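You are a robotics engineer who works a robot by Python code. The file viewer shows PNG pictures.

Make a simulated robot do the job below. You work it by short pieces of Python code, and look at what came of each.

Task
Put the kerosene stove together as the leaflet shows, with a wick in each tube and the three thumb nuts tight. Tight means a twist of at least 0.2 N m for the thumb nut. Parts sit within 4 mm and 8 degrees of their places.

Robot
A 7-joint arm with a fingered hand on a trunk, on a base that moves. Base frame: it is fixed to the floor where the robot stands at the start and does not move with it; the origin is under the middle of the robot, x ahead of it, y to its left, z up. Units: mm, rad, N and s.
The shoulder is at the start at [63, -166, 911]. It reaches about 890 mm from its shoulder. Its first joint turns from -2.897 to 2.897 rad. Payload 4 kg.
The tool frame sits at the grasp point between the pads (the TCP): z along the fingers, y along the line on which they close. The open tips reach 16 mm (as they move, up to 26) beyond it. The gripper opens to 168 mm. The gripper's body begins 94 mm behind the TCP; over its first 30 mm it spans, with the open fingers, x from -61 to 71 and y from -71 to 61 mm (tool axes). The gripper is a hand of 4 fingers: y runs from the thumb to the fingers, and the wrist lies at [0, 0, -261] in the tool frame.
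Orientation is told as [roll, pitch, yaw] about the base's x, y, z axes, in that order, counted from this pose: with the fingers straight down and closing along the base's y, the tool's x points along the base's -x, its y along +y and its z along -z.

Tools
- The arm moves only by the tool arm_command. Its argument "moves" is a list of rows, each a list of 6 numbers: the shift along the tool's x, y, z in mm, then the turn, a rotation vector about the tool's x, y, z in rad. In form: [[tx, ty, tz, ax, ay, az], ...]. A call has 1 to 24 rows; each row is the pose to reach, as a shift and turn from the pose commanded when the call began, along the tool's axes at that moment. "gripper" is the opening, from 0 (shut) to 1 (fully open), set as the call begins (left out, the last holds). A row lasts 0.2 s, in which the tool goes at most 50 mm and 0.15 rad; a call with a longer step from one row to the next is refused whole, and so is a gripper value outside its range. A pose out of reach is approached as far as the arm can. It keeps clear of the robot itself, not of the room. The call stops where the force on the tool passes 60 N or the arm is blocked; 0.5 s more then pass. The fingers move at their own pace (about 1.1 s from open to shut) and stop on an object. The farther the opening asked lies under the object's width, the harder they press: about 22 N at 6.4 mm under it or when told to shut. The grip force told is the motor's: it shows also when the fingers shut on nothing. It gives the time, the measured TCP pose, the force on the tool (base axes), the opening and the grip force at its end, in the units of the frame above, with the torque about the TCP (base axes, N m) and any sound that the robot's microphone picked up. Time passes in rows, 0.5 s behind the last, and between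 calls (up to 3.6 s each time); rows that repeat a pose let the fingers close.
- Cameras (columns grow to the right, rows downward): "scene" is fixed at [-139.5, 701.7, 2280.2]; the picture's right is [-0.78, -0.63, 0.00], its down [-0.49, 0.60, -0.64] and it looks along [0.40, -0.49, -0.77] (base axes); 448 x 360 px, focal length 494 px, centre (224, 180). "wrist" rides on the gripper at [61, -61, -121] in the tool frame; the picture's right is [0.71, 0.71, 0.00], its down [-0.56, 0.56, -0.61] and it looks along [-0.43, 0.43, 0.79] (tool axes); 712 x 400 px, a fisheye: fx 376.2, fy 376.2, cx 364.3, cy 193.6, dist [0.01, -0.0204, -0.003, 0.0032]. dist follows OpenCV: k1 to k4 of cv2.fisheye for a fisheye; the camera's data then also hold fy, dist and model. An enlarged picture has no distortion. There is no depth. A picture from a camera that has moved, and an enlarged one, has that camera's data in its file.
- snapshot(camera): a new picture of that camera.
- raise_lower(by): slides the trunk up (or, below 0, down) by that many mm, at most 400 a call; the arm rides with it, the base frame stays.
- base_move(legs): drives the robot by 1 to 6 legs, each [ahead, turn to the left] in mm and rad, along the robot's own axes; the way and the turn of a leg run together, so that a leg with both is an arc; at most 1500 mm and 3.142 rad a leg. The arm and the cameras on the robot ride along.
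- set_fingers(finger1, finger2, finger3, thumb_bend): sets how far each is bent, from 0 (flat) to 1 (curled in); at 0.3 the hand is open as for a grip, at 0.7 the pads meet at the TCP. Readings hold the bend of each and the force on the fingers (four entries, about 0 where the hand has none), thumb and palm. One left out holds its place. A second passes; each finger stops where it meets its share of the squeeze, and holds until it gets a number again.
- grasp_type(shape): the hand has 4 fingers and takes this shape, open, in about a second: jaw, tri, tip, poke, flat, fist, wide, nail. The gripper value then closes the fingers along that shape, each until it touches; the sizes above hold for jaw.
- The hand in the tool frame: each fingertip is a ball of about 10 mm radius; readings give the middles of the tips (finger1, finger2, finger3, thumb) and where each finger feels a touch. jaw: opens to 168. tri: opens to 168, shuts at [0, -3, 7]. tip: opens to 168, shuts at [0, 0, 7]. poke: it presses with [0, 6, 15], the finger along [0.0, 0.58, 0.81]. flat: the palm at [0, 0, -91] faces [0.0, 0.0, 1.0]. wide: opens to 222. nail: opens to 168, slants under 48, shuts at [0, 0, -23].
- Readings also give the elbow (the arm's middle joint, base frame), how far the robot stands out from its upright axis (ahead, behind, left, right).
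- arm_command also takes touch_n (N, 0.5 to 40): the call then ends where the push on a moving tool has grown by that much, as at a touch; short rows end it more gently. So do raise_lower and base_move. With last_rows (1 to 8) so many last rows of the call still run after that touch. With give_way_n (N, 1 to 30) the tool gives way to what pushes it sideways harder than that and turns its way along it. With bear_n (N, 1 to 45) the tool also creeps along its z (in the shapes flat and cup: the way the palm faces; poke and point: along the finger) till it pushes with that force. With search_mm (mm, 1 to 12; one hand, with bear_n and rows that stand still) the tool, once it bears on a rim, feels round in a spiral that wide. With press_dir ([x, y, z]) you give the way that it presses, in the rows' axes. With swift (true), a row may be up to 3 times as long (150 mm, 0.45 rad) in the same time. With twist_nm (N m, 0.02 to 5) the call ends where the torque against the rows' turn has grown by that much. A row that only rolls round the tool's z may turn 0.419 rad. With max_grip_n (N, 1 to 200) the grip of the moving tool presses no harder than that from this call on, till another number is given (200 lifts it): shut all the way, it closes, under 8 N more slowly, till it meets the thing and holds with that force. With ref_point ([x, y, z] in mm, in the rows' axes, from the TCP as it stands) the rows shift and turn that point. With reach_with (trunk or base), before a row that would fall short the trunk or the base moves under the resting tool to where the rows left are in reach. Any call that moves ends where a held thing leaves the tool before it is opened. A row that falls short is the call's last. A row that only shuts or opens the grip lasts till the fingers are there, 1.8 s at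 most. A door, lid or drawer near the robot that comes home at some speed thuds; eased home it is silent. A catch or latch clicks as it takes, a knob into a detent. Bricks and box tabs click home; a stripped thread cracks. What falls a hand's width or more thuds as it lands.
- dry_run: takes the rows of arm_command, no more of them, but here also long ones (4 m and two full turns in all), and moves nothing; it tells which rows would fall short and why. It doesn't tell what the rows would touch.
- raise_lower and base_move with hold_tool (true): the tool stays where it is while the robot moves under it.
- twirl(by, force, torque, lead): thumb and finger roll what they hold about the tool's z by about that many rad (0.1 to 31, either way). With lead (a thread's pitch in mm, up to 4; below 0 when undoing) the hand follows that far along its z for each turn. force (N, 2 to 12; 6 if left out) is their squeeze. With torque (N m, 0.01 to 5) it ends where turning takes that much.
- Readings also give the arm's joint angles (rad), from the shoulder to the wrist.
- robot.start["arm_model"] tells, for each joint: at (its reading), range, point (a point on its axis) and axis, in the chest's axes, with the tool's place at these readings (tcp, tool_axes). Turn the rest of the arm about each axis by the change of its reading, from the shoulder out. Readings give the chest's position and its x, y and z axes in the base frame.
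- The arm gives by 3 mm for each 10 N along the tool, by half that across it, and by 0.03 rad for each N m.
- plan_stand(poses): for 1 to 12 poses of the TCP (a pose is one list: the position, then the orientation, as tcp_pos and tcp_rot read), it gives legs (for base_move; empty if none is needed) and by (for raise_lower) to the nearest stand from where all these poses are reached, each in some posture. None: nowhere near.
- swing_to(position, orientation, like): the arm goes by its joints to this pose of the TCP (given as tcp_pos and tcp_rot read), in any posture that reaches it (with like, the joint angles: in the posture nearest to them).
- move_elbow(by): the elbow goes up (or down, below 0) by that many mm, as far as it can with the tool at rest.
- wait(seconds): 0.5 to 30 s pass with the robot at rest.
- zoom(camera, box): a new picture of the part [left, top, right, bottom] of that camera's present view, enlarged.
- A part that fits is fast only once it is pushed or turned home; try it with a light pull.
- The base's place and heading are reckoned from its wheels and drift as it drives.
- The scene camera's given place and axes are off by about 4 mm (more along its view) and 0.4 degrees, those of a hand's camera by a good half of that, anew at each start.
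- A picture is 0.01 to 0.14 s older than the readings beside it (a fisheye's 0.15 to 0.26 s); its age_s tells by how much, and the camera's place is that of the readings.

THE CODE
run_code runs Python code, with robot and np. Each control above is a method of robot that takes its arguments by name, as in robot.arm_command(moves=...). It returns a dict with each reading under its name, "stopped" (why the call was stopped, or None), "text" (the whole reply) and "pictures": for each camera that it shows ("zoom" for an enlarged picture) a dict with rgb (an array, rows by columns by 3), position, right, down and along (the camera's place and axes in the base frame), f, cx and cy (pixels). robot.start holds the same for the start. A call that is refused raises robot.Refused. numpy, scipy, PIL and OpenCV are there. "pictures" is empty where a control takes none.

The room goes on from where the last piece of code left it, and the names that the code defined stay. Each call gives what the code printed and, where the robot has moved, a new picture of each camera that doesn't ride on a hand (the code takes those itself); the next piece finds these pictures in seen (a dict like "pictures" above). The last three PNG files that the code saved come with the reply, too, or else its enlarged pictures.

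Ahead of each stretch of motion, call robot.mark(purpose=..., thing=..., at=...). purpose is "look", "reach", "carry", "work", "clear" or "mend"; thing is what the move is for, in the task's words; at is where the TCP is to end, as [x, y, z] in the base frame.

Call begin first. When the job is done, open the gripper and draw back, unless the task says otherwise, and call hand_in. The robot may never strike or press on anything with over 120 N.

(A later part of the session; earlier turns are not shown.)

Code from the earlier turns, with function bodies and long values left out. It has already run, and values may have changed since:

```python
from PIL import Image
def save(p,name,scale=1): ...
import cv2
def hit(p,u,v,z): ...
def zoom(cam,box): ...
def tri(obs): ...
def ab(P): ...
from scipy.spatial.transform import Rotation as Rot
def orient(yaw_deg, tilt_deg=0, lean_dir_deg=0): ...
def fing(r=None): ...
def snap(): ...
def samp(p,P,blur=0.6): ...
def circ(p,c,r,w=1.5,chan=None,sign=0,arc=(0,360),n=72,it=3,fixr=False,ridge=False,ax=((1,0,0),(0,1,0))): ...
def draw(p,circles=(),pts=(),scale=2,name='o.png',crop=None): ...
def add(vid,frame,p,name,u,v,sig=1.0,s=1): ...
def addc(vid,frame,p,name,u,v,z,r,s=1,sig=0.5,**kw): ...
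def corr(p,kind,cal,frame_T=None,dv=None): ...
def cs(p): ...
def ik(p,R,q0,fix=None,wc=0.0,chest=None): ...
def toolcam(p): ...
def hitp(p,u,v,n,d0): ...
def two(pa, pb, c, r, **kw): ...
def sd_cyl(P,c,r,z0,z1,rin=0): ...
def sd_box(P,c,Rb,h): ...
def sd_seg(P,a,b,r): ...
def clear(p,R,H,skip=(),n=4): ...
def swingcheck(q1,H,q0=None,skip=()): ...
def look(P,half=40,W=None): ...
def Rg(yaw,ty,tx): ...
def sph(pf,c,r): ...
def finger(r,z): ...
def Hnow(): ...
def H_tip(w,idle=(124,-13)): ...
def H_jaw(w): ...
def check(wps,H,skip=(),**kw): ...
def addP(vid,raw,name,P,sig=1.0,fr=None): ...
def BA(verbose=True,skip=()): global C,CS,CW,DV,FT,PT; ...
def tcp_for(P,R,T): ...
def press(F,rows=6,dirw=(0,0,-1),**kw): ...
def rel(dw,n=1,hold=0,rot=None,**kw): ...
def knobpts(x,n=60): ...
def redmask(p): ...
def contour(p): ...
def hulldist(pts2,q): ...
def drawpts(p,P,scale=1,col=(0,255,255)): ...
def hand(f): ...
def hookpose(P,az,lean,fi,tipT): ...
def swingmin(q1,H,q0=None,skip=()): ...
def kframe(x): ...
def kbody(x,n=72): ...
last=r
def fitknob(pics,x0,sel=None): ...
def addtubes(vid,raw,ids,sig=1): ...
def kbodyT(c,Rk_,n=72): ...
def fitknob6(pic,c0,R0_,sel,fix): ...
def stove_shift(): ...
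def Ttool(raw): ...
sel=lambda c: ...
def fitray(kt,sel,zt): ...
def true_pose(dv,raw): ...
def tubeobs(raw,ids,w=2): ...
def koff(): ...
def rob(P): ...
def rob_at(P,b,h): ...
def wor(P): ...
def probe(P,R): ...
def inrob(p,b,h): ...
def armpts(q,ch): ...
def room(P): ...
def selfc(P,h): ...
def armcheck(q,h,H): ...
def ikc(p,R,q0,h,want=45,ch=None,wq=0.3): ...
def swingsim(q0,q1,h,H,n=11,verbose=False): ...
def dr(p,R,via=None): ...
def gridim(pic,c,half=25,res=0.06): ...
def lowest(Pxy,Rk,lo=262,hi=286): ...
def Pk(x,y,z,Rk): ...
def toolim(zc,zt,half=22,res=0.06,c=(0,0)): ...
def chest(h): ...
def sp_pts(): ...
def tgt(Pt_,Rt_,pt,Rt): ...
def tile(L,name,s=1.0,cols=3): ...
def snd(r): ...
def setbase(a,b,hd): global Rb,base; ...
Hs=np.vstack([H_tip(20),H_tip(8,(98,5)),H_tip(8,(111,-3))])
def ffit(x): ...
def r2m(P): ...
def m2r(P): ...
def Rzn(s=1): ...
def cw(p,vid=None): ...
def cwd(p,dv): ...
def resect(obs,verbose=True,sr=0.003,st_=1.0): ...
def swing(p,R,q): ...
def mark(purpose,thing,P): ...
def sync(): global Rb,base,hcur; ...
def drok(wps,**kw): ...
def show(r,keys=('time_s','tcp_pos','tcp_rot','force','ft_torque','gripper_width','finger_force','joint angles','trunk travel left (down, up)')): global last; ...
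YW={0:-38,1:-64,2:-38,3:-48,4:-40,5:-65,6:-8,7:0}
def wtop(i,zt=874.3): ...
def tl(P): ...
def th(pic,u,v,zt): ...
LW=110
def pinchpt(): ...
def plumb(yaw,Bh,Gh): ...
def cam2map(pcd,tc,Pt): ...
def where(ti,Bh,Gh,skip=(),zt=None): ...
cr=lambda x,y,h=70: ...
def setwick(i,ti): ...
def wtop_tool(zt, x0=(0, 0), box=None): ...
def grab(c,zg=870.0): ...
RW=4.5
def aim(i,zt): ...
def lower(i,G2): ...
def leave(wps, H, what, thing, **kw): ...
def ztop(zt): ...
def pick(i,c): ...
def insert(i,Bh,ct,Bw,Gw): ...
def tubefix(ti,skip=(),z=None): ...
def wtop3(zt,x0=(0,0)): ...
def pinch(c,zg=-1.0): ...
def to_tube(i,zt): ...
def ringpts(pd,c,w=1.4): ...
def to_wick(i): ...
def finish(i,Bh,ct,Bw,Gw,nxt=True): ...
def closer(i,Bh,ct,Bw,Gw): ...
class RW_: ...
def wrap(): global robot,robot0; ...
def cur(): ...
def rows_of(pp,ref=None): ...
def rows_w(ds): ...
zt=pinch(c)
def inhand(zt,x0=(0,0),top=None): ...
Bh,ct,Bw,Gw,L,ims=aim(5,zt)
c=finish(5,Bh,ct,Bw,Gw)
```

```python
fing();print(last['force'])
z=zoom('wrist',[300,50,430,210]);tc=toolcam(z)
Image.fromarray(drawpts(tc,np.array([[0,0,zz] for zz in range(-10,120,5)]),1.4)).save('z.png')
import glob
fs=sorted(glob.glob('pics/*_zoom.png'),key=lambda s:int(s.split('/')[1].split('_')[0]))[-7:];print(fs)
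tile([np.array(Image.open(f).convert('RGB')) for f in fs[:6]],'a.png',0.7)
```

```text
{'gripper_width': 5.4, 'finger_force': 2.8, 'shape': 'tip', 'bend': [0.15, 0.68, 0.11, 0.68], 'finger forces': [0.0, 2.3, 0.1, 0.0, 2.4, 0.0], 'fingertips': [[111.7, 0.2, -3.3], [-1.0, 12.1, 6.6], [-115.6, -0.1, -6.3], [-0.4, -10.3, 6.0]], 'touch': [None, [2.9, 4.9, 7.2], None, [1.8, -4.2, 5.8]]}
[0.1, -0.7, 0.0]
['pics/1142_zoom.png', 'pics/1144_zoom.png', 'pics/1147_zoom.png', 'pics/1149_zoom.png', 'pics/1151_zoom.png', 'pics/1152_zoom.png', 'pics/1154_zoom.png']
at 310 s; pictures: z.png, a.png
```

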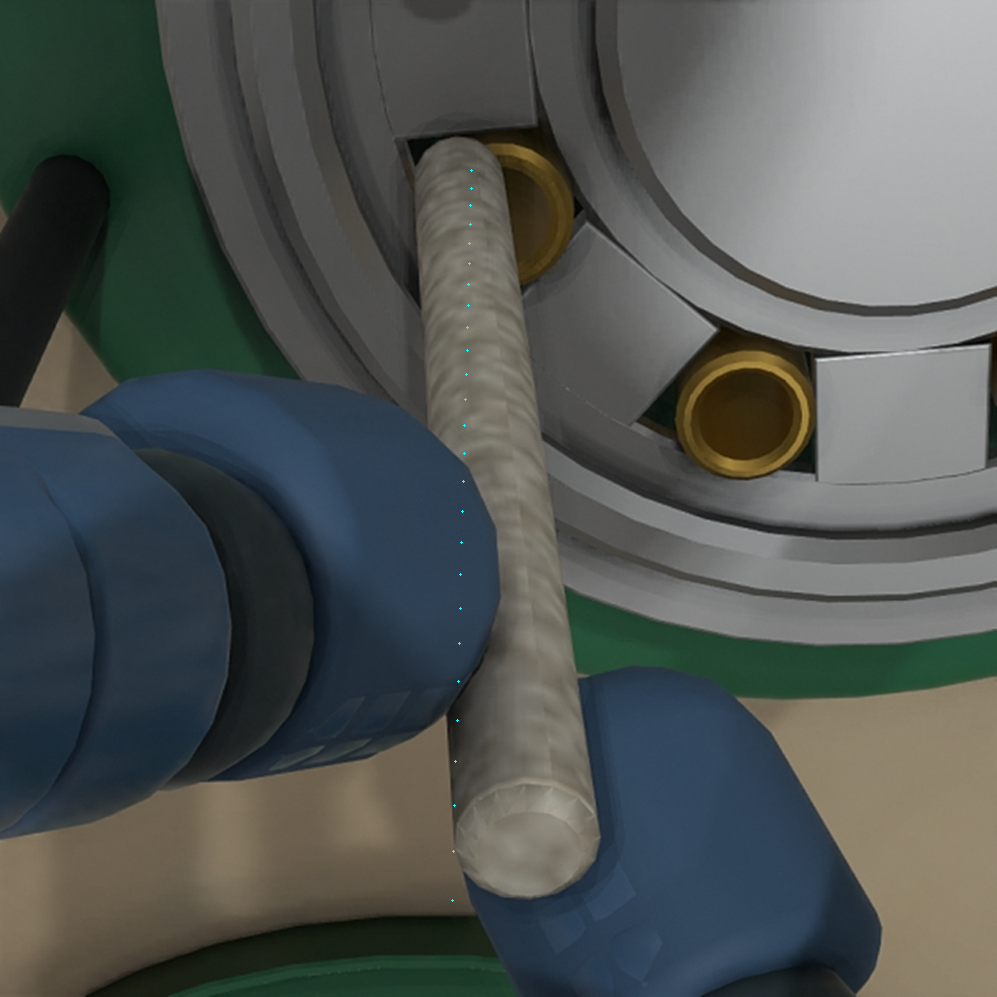

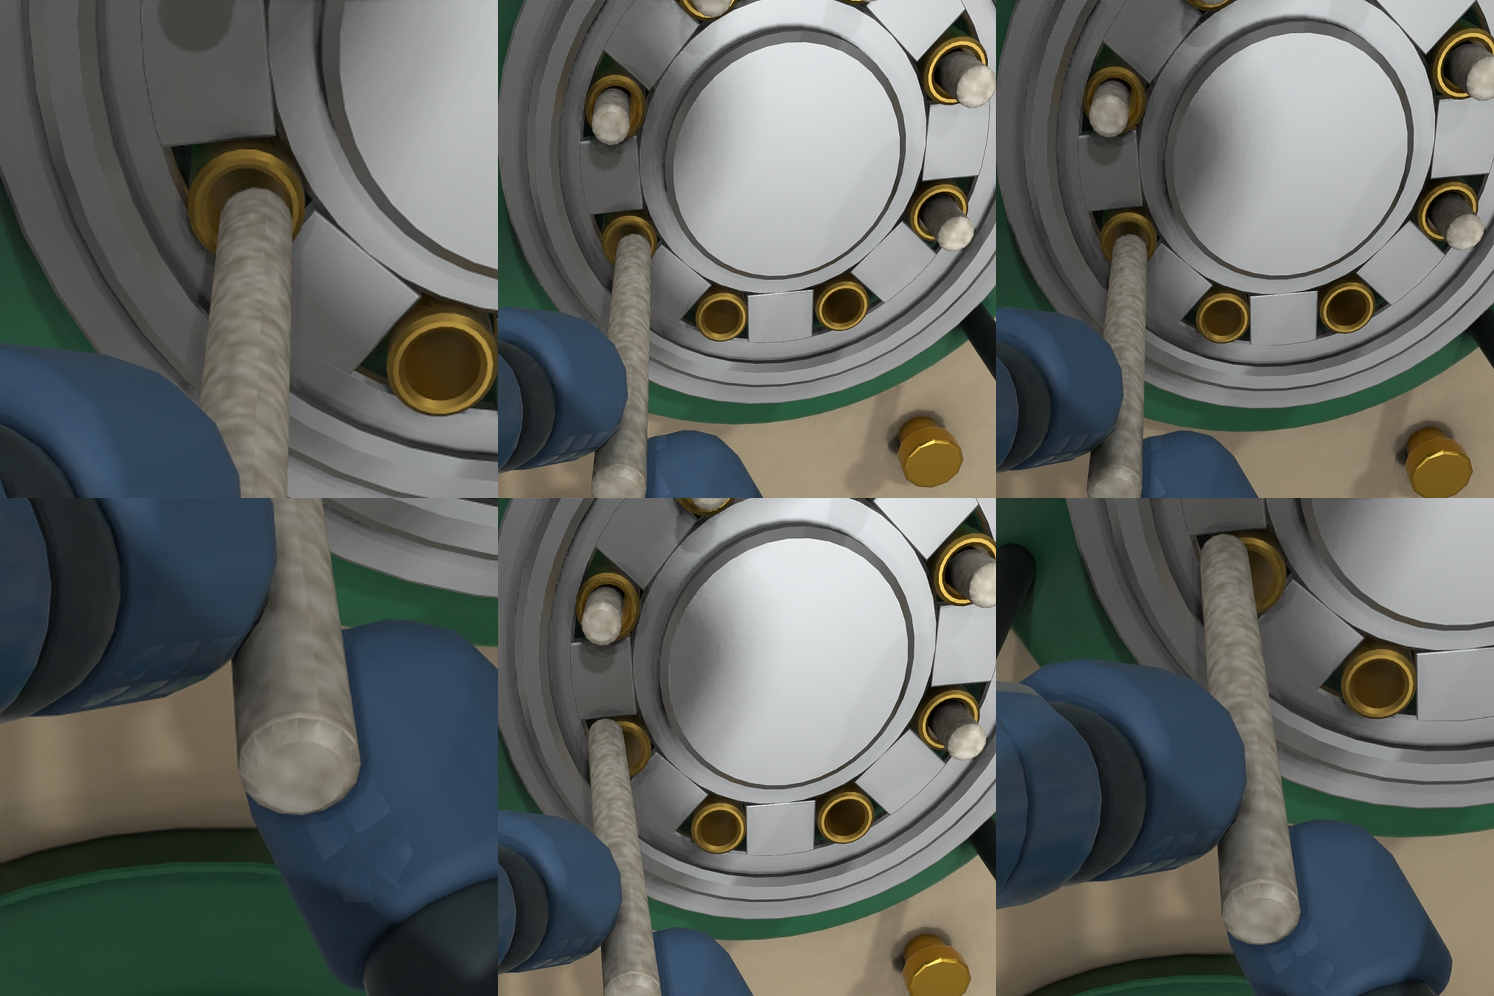

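```python
wrap();mark('mend','wick',np.r_[PT['t1'][:2],900])
r=rel([0,0,6],n=2,hold=1);fing()
ct,imt=wtop3(-5,(3.5,2));ct,imt=wtop3(ct[2],ct[:2]);ct,imt=wtop3(ct[2],ct[:2])
zt=ct[2]-1.4
Bh,im=inhand(zt,(0,0),ct)
z=zoom('wrist',[335,62,385,112]);cc,rr,e,n=circ(toolcam(z),Bh,RW,w=0.6,arc=(-140,50));print('bottom radius',rr,e)
Bw,Gw,im2,L=where(1,Bh,ct)
zs=zoom('scene',[205,160,255,200])
tile([im2,im,imt,zs],'z.png',0.75,2)
```

```text
stopped: None | time_s=310.4 tcp_po=[553.1, -179.3, 972.1] tcp_ro=[-0.025, -0.002, -1.43] force=[-0.1, 0.7, -0.1] ft_tor=[-0.01, -0.01, -0.03] grippe=5.4 finger=3.5 joint =[0.668, -1.171, -0.136, 2.183, -0.03, 1.117, 0.614] trunk =[-551.0, 39.0]
{'gripper_width': 5.4, 'finger_force': 3.5, 'shape': 'tip', 'bend': [0.15, 0.68, 0.11, 0.68], 'finger forces': [0.1, 2.3, 0.0, 0.0, 2.4, 0.1], 'fingertips': [[111.7, 0.2, -3.3], [-1.0, 12.1, 6.6], [-115.6, -0.1, -6.3], [-0.4, -10.3, 6.0]], 'touch': [None, [2.6, 5.2, 7.9], None, [1.9, -4.1, 6.1]]}
top in tool [ 3.68  2.79 -5.  ] 0.05 65 677
   radius 4.654 0.047 dz -3.9 -> [ 4.85  1.63 -6.97]
top in tool [ 4.81  1.7  -6.97] 0.05 72 616
   radius 4.541 0.053 dz -1.1 -> [ 4.84  1.67 -6.97]
top in tool [ 4.82  1.69 -6.97] 0.07 72 532
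   radius 4.541 0.05 dz -1.1 -> [ 5.11  1.39 -7.5 ]
bottom in hand [ 2.5  -3.88 99.7 ] 0.03 72
bottom radius 4.424708762127591 0.023447030468818575
rims [72, 38, 40, 0, 0, 48, 54, 72] dv [-0.4  0.6  2.3] [-1.88  0.59 -0.75] mad 0.08
bottom - tube [-6.76 -0.15  9.91] pinch - tube [  0.82   3.81 116.93]
at 310 s; pictures: scene, z.png
```

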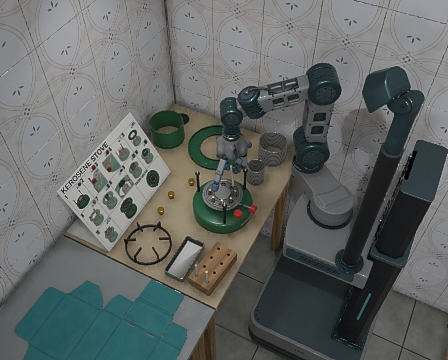

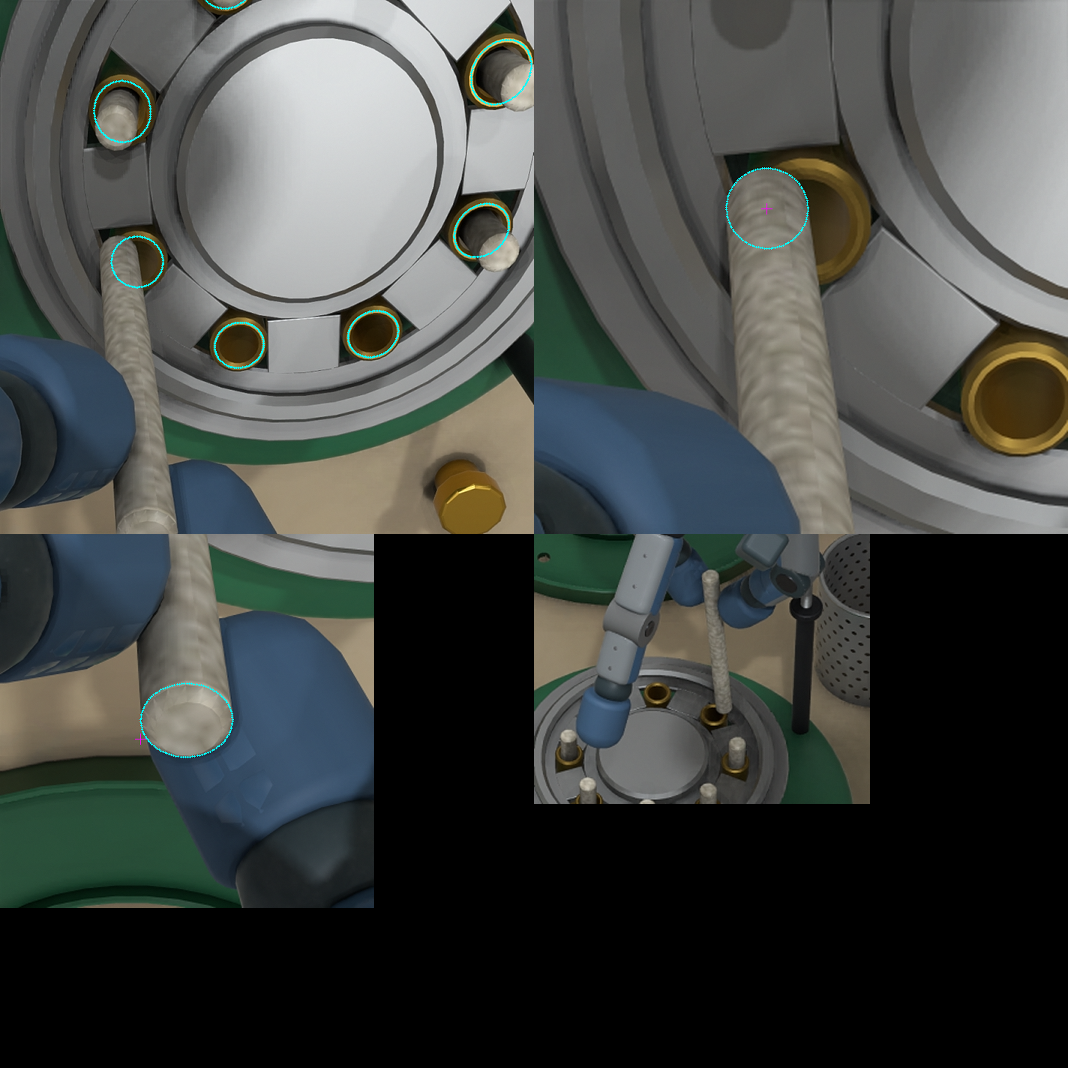

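```python
zs=zoom('scene',[220,162,252,192]);zsc=cs(zs)
z,dv,L=tubefix(1);pcd=cwd(z,dv);tc=toolcam(z)
Bw_=cam2map(pcd,tc,Bh);Tw_=cam2map(pcd,tc,ct)
rayB=(Bw_-pcd['position']);rayB/=-rayB[2];rayT=(Tw_-pcd['position']);rayT/=-rayT[2]
im=draw(zsc,circles=[(PT['t1'],6.35),(PT['t0'],6.35),(Bw_,4.5),(Tw_,4.5)],scale=2.5,name=None)
im2=draw(zsc,circles=[(PT['t1'],6.35),(Bw_+3*rayB,4.5),(Tw_-2*rayT,4.5)],scale=2.5,name=None)
tile([im[:,250:950],im2[:,250:950]],'z.png')
```

```text
rims [72, 38, 40, 0, 0, 48, 54, 72] dv [-0.4  0.6  2.3] [-1.88  0.59 -0.76] mad 0.08
at 310 s; pictures: z.png
```

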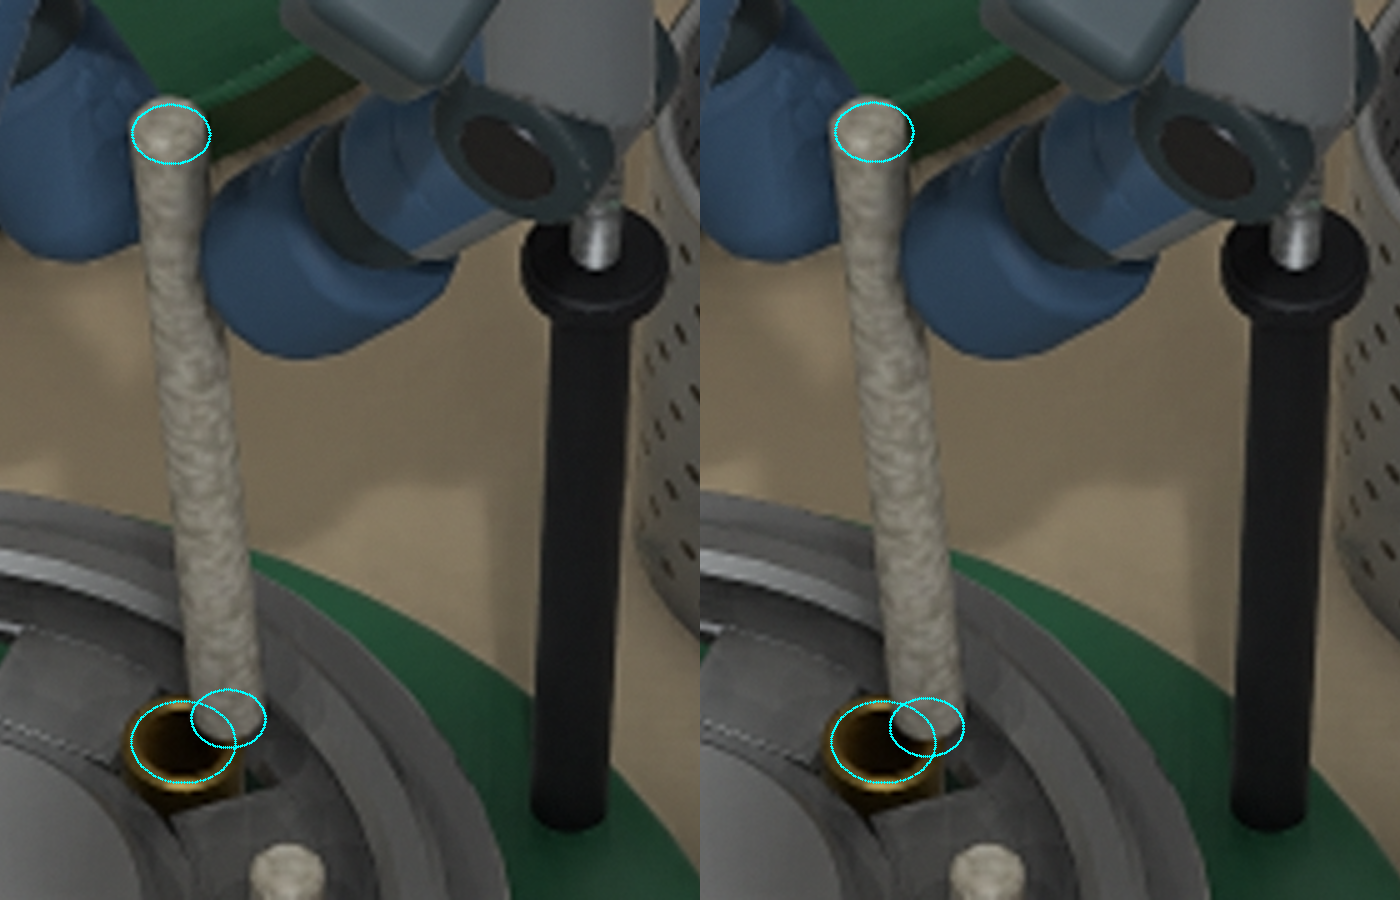

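```python
wrap()
p,R=cur();a=(Bw-Gw)/np.linalg.norm(Bw-Gw);R2=Rot.from_rotvec(np.cross(a,[0,0,-1.])).as_matrix()@R
p2=p+R@Bh-np.r_[Bw[:2],0]-R2@Bh
print([clear(p2-[0,0,d],R2,Hs,n=2) for d in (5,30,50,70)])
Rh=Rot.from_rotvec(0.6*Rot.from_matrix(R2@R.T).as_rotvec()).as_matrix()@R
r=robot.arm_command(moves=rows_of([(p+(p2-p)*0.6,Rh),(p2-[0,0,1.5],R2),(p2-[0,0,Bw[2]-5.5],R2),(p2-[0,0,Bw[2]-5],R2)],cur()));show(r);fing()
ct,imt=wtop_tool(ct[2],ct[:2]);Bh,im=inhand(zt,Bh[:2],ct)
Bw,Gw,im2,L=where(1,Bh,ct);tile([im2,im,zoom('scene',[220,162,252,192])],'z.png',0.75)
```

```text
[[(33.4, 'postB'), (45.6, 'postC')], [(25.1, 'postB'), (34.9, 'postC')], [(23.0, 'postB'), (28.4, 'postC')], [(15.9, 'in4'), (16.2, 'in2')]]
stopped: None | time_s=311.7 tcp_po=[553.0, -184.0, 966.2] tcp_ro=[0.047, 0.022, -1.428] force=[0.0, 0.9, 0.1] ft_tor=[-0.04, -0.01, 0.01] grippe=6.9 finger=2.9 joint =[0.689, -1.218, -0.201, 2.265, 0.017, 1.025, 0.599] trunk =[-551.0, 39.0]
{'gripper_width': 6.9, 'finger_force': 2.9, 'shape': 'tip', 'bend': [0.15, 0.69, 0.11, 0.68], 'finger forces': [0.0, 2.3, 0.0, 0.1, 2.3, 0.0], 'fingertips': [[111.7, 0.2, -3.3], [0.4, 11.5, 6.2], [-115.6, -0.1, -6.3], [0.4, -11.9, 6.3]], 'touch': [None, [1.8, 3.8, 5.6], None, [2.6, -3.5, 6.5]]}
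top in tool [ 5.14  1.4  -7.5 ] 0.05 72 797
bottom in hand [ 2.42 -3.91 99.7 ] 0.03 72
rims [72, 52, 40, 0, 0, 34, 54, 72] dv [-0.1  0.1  1.3] [-2.53  0.72  1.8 ] mad 0.06
bottom - tube [ 0.14 -1.17  5.3 ] pinch - tube [  0.35  -0.64 112.67]
at 312 s; pictures: scene, z.png
```

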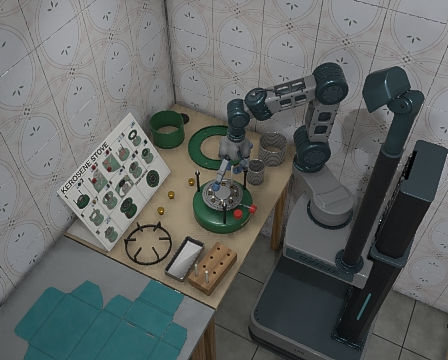

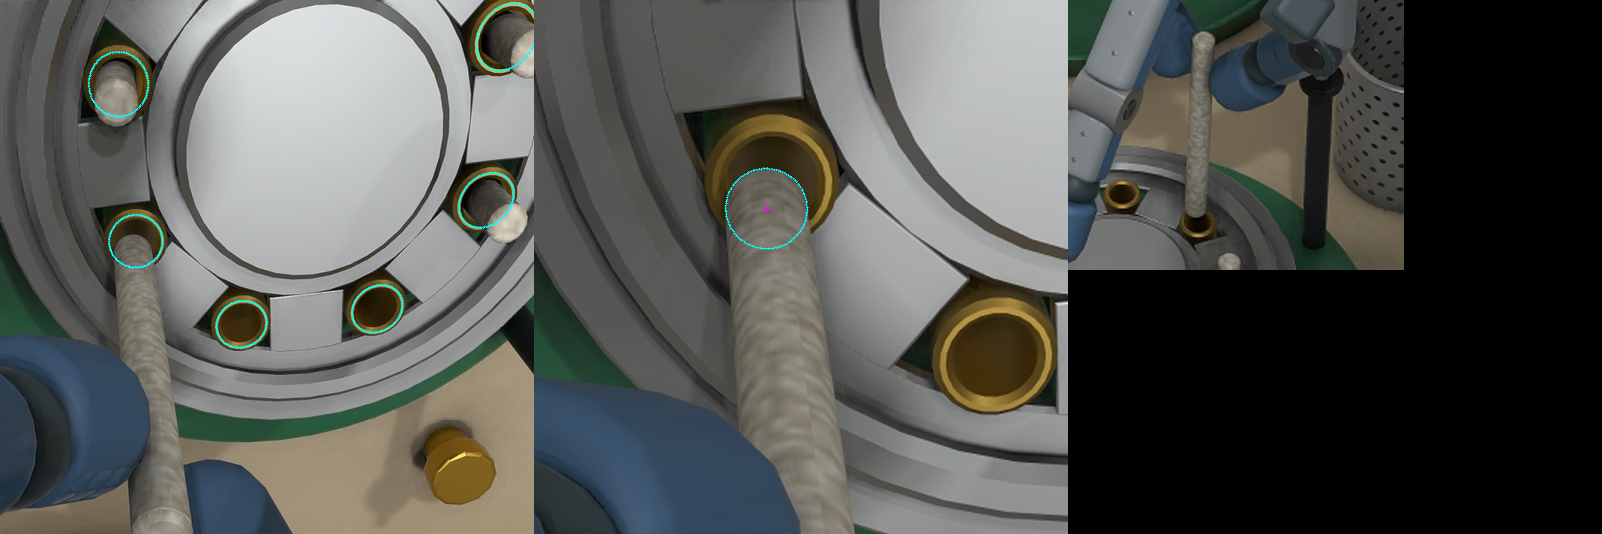

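```python
wrap();c=np.array([-0.1,1.1,0])
r=robot.arm_command(moves=rows_w([c+[0,0,-1.5],c+[0,0,-2.7],c+[0,0,-3]]));show(r)
ct,imt=wtop_tool(ct[2],ct[:2]);Bh,im=inhand(zt,Bh[:2],ct)
Bw,Gw,im2,L=where(1,Bh,ct);ims=[im,zoom('scene',[220,162,252,192])]
if np.linalg.norm(Bw[:2])<1.3:
    c=np.r_[-Bw[:2]*0.7,0]
    r=robot.arm_command(moves=rows_w([c+[0,0,-d] for d in (1.5,3,4.5,6.5,9,12,16)]),touch_n=2);show(r);fing()
    ct2,imt=wtop_tool(ct[2],ct[:2]);B2,G2,im2,L=where(1,Bh,ct2);ims.append(zoom('wrist',[310,60,420,210]))
tile(ims,'z.png',0.75)
```

```text
stopped: None | time_s=312.5 tcp_po=[552.9, -183.1, 964.2] tcp_ro=[0.047, 0.022, -1.428] force=[-0.2, 0.1, -0.8] ft_tor=[-0.02, -0.03, 0.0] grippe=7.5 finger=2.9 joint =[0.686, -1.218, -0.195, 2.269, 0.017, 1.016, 0.604] trunk =[-551.0, 39.0]
top in tool [ 4.86 -0.46 -7.5 ] 0.03 72 865
bottom in hand [ 2.07  1.89 99.7 ] 0.05 72
rims [72, 56, 36, 0, 0, 44, 54, 72] dv [-0.3  0.5  1.8] [-2.1  -0.08  1.09] mad 0.1
bottom - tube [6.01 0.98 3.73] pinch - tube [ -1.39   0.38 110.73]
at 313 s; pictures: scene, z.png
```

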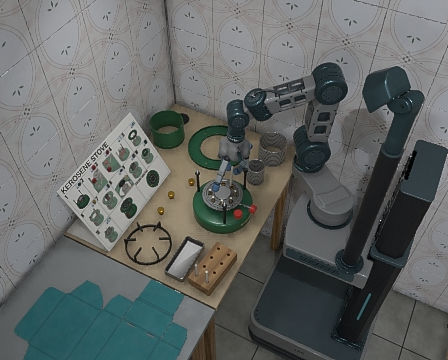

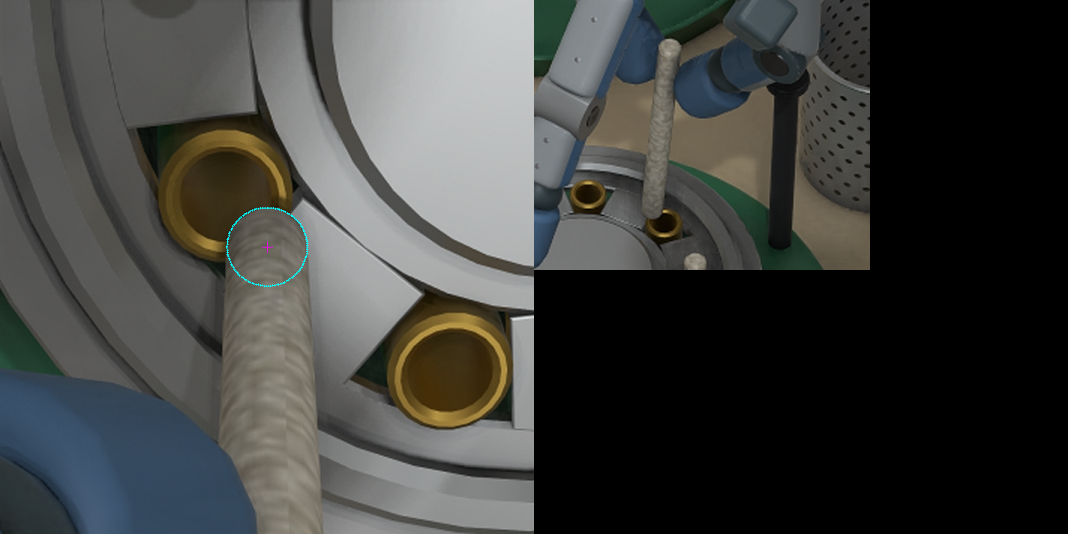

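```python
wrap()
Bh,im=inhand(zt,Bh[:2],ct)
r=rel([0,0,3],n=1,hold=3,gripper=0.0,max_grip_n=4);fing()
ims=[]
for k in range(3):
    ct,imt=wtop_tool(ct[2],ct[:2]);Bh,im=inhand(zt,Bh[:2],ct);ims.append(im)
    if k<2: r=robot.wait(seconds=0.6);last=r;print(r['gripper_width'],r['finger forces'],r['fingertips'][1],r['fingertips'][3],r['touch'])
tile(ims,'z.png',0.6)
```

```text
bottom in hand [ 2.07  1.88 99.7 ] 0.05 72
stopped: None | time_s=313.4 tcp_po=[554.1, -183.0, 966.7] tcp_ro=[0.047, 0.022, -1.428] force=[-0.9, 0.4, -0.3] ft_tor=[0.04, 0.0, -0.01] grippe=7.5 finger=3.2 joint =[0.684, -1.218, -0.201, 2.264, 0.017, 1.026, 0.602] trunk =[-551.0, 39.0]
{'gripper_width': 7.5, 'finger_force': 3.2, 'shape': 'tip', 'bend': [0.15, 0.69, 0.11, 0.68], 'finger forces': [0.0, 2.3, 0.0, 0.0, 2.2, 0.1], 'fingertips': [[111.7, 0.2, -3.3], [0.1, 11.0, 5.6], [-115.6, -0.1, -6.3], [0.4, -11.9, 6.3]], 'touch': [None, [2.4, 4.3, 5.6], None, [1.6, -4.8, 6.5]]}
top in tool [ 4.86 -0.46 -7.5 ] 0.03 72 956
bottom in hand [ 2.07  1.86 99.7 ] 0.04 72
6.5 [0.1, 2.1, 0.0, 0.1, 2.1, 0.1] [-0.4, 12.1, 7.6] [0.4, -11.9, 6.3] [None, [1.9, 4.2, 7.0], None, [2.6, -3.9, 6.4]]
top in tool [ 4.86 -0.46 -7.5 ] 0.03 72 866
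bottom in hand [ 2.06  1.87 99.7 ] 0.05 72
6.0 [0.0, 2.1, 0.0, 0.0, 2.1, 0.0] [-0.4, 12.1, 7.6] [0.4, -11.9, 6.3] [None, [1.7, 4.3, 6.6], None, [1.5, -4.0, 5.4]]
top in tool [ 5.13  0.8  -7.5 ] 0.03 72 890
bottom in hand [ 2.2  -1.52 99.7 ] 0.03 72
at 315 s; pictures: scene, z.png
```

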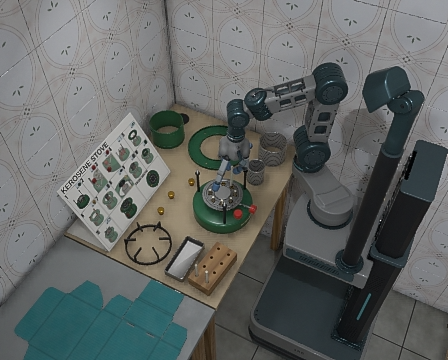

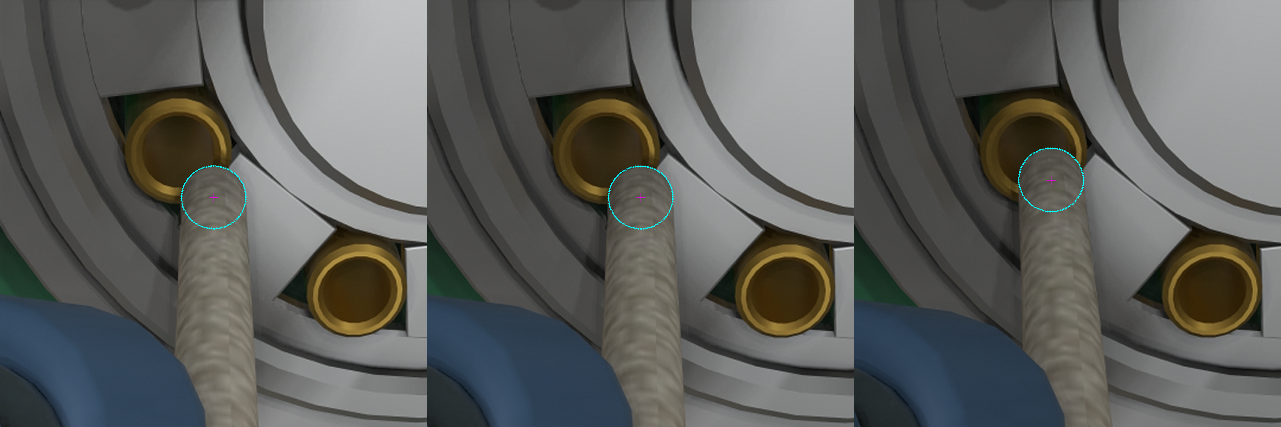

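```python
wrap()
ct,imt=wtop_tool(ct[2],ct[:2]);Bh,im=inhand(zt,Bh[:2],ct);Bw,Gw,im2,L=where(1,Bh,ct)
c=np.r_[-Bw[:2],0];h0=Bw[2]
r=robot.arm_command(moves=rows_w([c+[0,0,-d] for d in (max(h0-4.5,0),h0-0.5,h0+4,h0+9,h0+14)]),touch_n=2);show(r);fing()
ct2,imt=wtop_tool(ct[2],ct[:2]);B2,G2,im2,L=where(1,Bh,ct2);tile([im,zoom('wrist',[310,60,420,210]),zoom('scene',[220,162,252,192])],'z.png',0.75)
```

```text
top in tool [ 5.14  0.8  -7.5 ] 0.03 72 910
bottom in hand [ 2.2  -1.53 99.7 ] 0.03 72
rims [72, 52, 37, 0, 0, 41, 54, 72] dv [-0.2  0.4  1.7] [-2.32  0.34  1.19] mad 0.08
bottom - tube [2.64 0.7  5.54] pinch - tube [ -0.19   0.77 112.77]
stopped: stopped in row 4: the force on the tool changed by as much a | time_s=316.0 tcp_po=[551.7, -184.1, 958.9] tcp_ro=[0.047, 0.022, -1.428] force=[0.6, -0.1, 0.0] ft_tor=[0.01, -0.01, -0.01] grippe=5.9 finger=3.0 joint =[0.684, -1.222, -0.199, 2.29, 0.017, 0.998, 0.607] trunk =[-551.0, 39.0]
{'gripper_width': 5.9, 'finger_force': 3.0, 'shape': 'tip', 'bend': [0.15, 0.71, 0.11, 0.69], 'finger forces': [0.0, 0.1, 0.0, 0.0, 0.0, 0.0], 'fingertips': [[111.7, 0.2, -3.3], [0.5, 8.9, 4.8], [-115.6, -0.1, -6.3], [0.4, -10.4, 6.3]]}
top in tool [ 1.84  1.98 -7.5 ] 0.2 63 18
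rims [53, 48, 39, 0, 0, 43, 54, 72] dv [-0.1  0.3  1.7] [-3.53  0.77  1.79] mad 0.11
bottom - tube [-0.03 -0.4  -1.53] pinch - tube [ -1.31  -3.23 105.68]
at 316 s; pictures: scene, z.png
```

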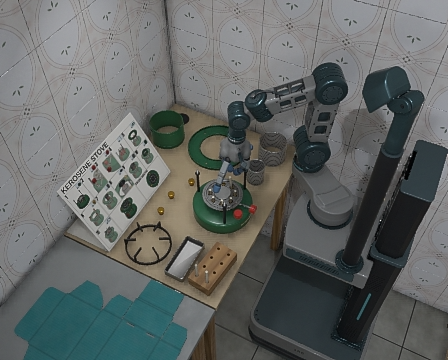

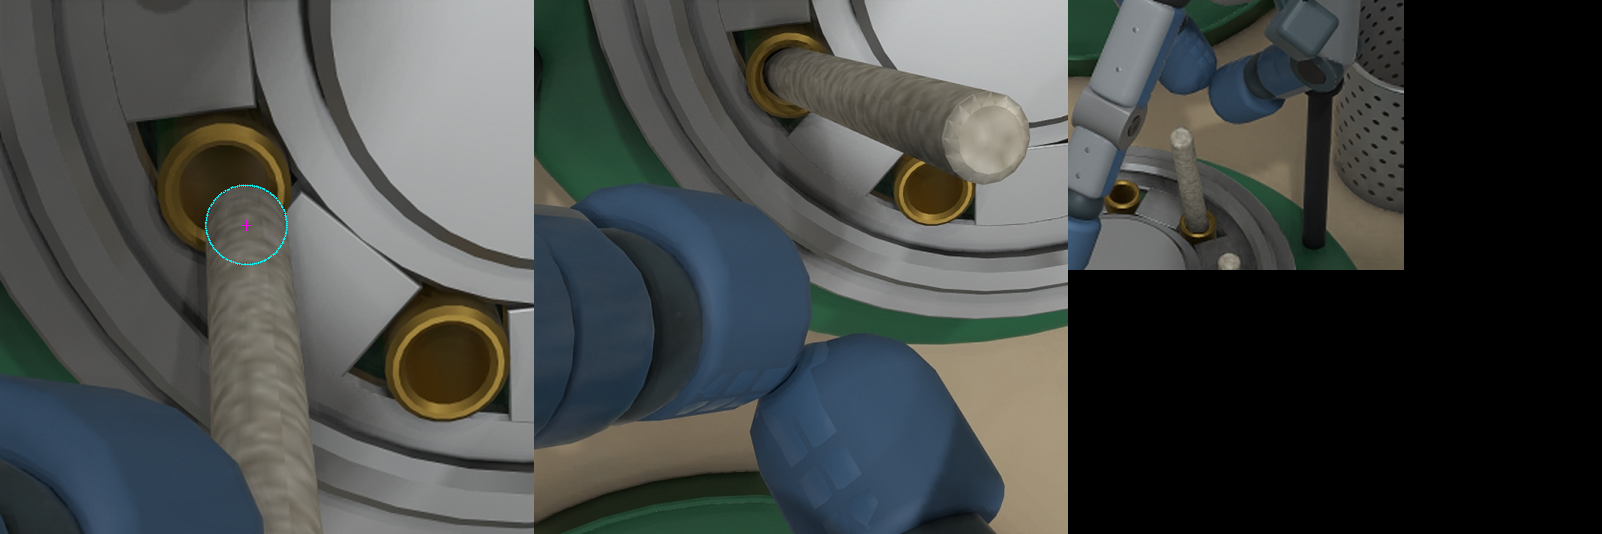

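```python
W=snap();save(W,'w.png',1.8)
zw=zoom('wrist',[320,50,460,150]);zs=zoom('scene',[205,160,255,200]);tile([zw,cv2.resize(zs['rgb'],None,fx=2,fy=2,interpolation=cv2.INTER_CUBIC)],'z.png')
```

```text
at 316 s; pictures: w.png, z.png
```

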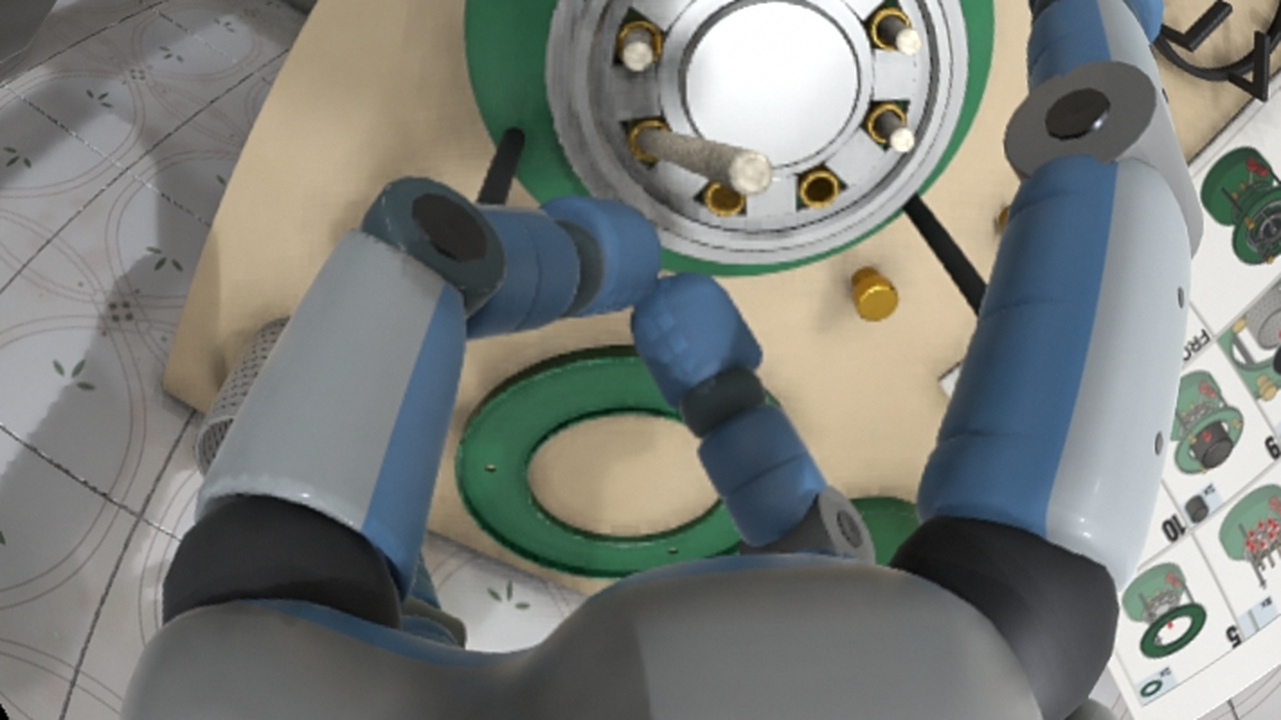

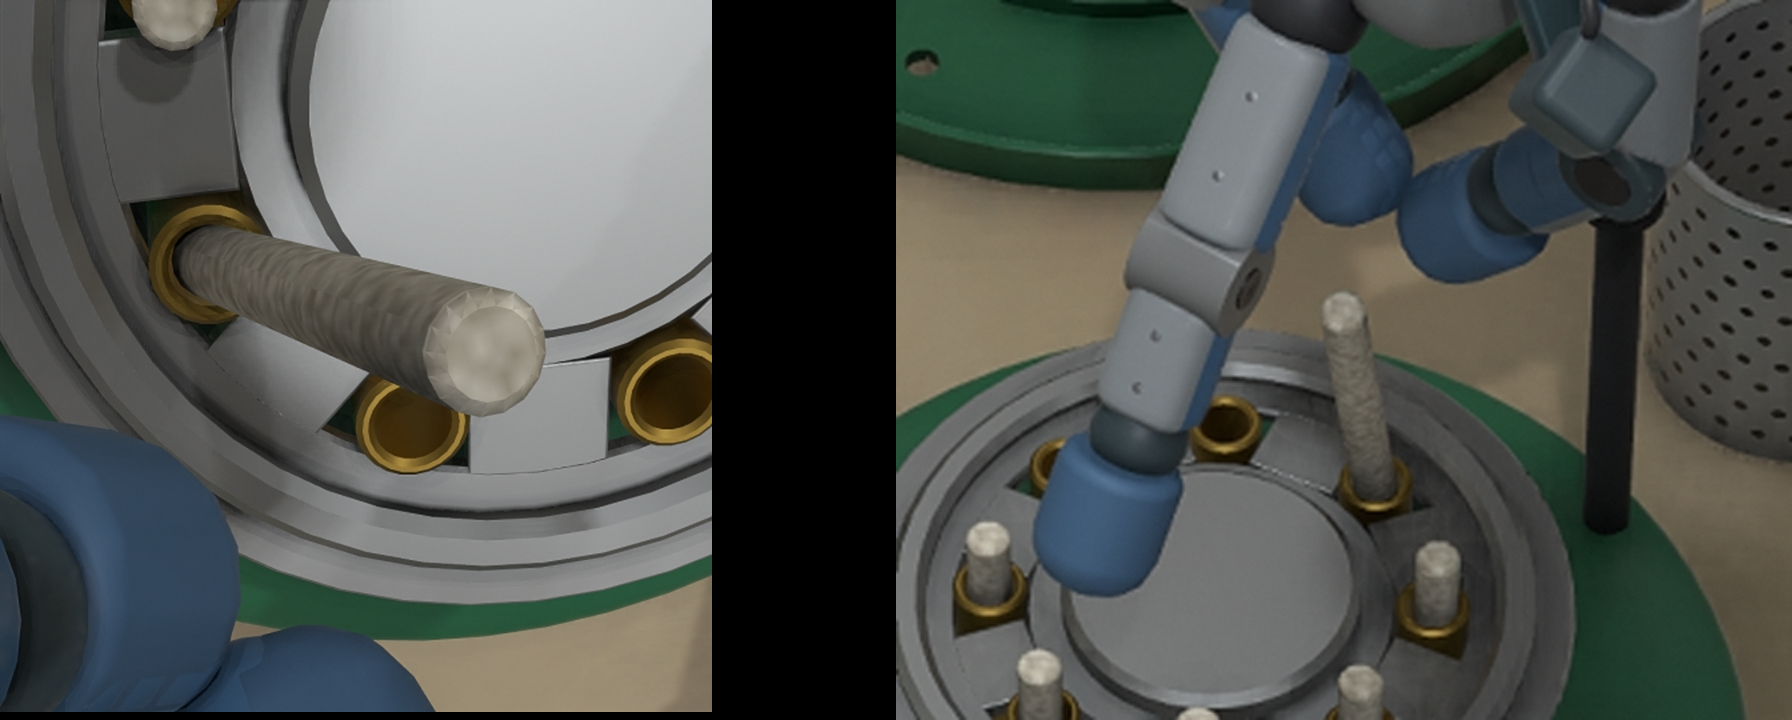

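```python
z,dv,L=tubefix(1);pw=cwd(zw,dv);ps=cs(zs)
# scene offset from tube t1..: use the seen rims
o=np.mean([circ(ps,PT[k],6.2,w=2,chan=(1,1,-1.5),ridge=True)[0]-PT[k] for k in('t0',)],0);print('scene offset',o)
Tp,e=tri([(pw,491,355),(dict(ps,position=ps['position']-o),449/2,312/2)]);print(Tp,e)
Mo=hit(pw,219,265,862.3);print('at mouth',Mo-PT['t1'])
ax=(Tp-Mo)/np.linalg.norm(Tp-Mo);print('len out',np.linalg.norm(Tp-Mo),'lean',np.degrees(np.arccos(ax[2])),'az',np.degrees(np.arctan2(ax[1],ax[0])))
e1=np.cross(ax,[0,0,1]);e1/=np.linalg.norm(e1);e2=np.cross(ax,e1)
Image.fromarray(draw(pw,circles=[(Tp-1.4*ax,4.5,(e1,e2)),(Mo,4.5,(e1,e2)),(PT['t1'],6.35)],scale=1.3,name=None)).save('z.png')
p,R=cur();tc=toolcam(zw);Bm=np.stack([pw['right'],pw['down'],pw['along']],1);Bt=np.stack([tc['right'],tc['down'],tc['along']],1)
Rtrue=Bm@Bt.T;ptrue=pw['position']-Rtrue@tc['position'];print(ptrue,p,'top in tool',(Tp-ptrue)@Rtrue,'axis in tool',ax@Rtrue)
```

```text
rims [53, 48, 39, 0, 0, 43, 54, 72] dv [-0.1  0.3  1.7] [-3.53  0.76  1.79] mad 0.11
scene offset [-0.29  0.15  0.  ]
[ 536.3  -147.86  960.16] [0.1, 0.1]
at mouth [ 0.52  0.94 -0.05]
len out 104.14147360371096 lean 19.99626878834035 az 118.80110485160102
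[ 550.27 -185.13  960.41] [ 554.02 -185.69  958.9 ] top in tool [38.86 -8.61  0.65] axis in tool [ 0.34 -0.08 -0.94]
at 316 s; pictures: z.png
```

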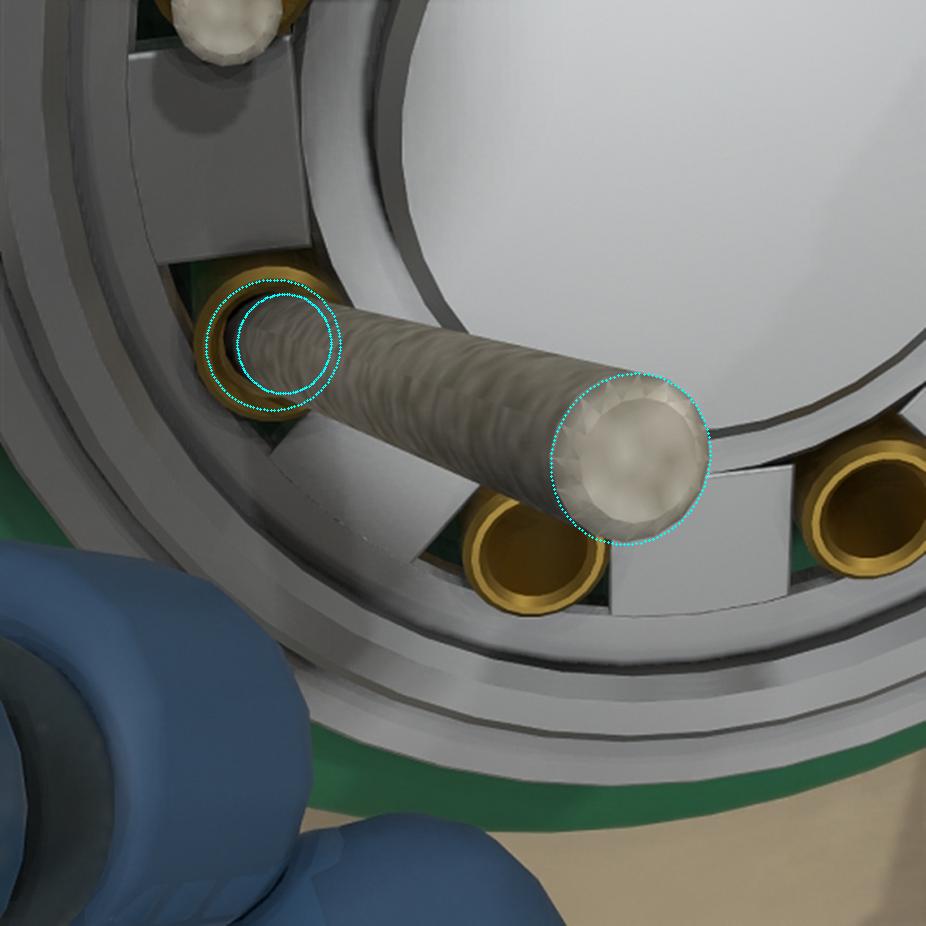

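```python
wrap()
y0=orient(-80)[:,1];yn=y0-(y0@ax)*ax;yn/=np.linalg.norm(yn);zn=np.array([0,0,-1.]);zn=zn-(zn@yn)*yn;zn/=np.linalg.norm(zn);Rn=np.stack([np.cross(yn,zn),yn,zn],1)
G=Tp-10*ax;pn=G-Rn@np.array([0.8,0.3,6.8]);print(ax@Rn,clear(pn,Rn,Hs),clear(pn-Rn[:,0]*20,Rn,Hs))
p,R=cur();off=p-ptrue
pp=[(p,R),(pn-Rn[:,0]*32+off,Rn),(pn-Rn[:,0]*22+off,Rn),(pn-Rn[:,0]*11+off,Rn),(pn-Rn[:,0]*3+off,Rn),(pn+off,Rn),(pn+off,Rn)]
mark('mend','wick',pn)
r=robot.arm_command(moves=rows_of([pp[0]]+pp,cur()),gripper=24/168,max_grip_n=9);show(r);fing()
def lean_now():
    z,dv,L=tubefix(1);pcd=cwd(z,dv);tc=toolcam(z)
    Bm=np.stack([pcd['right'],pcd['down'],pcd['along']],1);Bt=np.stack([tc['right'],tc['down'],tc['along']],1)
    Rt=Bm@Bt.T;pt=pcd['position']-Rt@tc['position'];return pt,Rt
pt,Rt=lean_now();print('G in tool',(G-pt)@Rt)
z=zoom('wrist',[310,80,420,210]);tc=toolcam(z)
Image.fromarray(draw(tc,circles=[((Tp-1.4*ax-pt)@Rt,4.5,(e1@Rt,e2@Rt))],pts=[[0.3,0.3,6.8]],scale=1.3,name=None)).save('z.png')
```

```text
[ 0.33  0.   -0.94] [(15.6, 'postC'), (20.3, 'postB'), (58.8, 'in2'), (62.3, 'in3')] [(19.1, 'postC'), (35.8, 'postB'), (59.2, 'in2'), (69.7, 'in4')]
stopped: None | time_s=318.4 tcp_po=[537.5, -149.5, 957.7] tcp_ro=[0.105, 0.0, -1.36] force=[-0.9, 0.4, 0.2] ft_tor=[-0.01, -0.02, 0.0] grippe=23.7 finger=0.0 joint =[0.583, -1.316, -0.227, 2.33, 0.126, 0.958, 0.641] trunk =[-551.0, 39.0]
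{'gripper_width': 23.7, 'finger_force': 0.0, 'shape': 'tip', 'bend': [0.04, 0.64, 0.05, 0.64], 'finger forces': [0.1, 0.0, 0.0, 0.0, 0.0, 0.1], 'fingertips': [[124.1, -0.1, -12.3], [-0.3, 21.2, 7.2], [-123.9, -0.5, -11.5], [-0.3, -21.0, 7.6]]}
rims [50, 0, 37, 52, 53, 37, 54, 72] dv [-0.1  0.4 -0.2] [-2.38 -1.51  0.17] mad 0.13
G in tool [1.62 0.05 6.77]
at 318 s; pictures: scene, z.png
```

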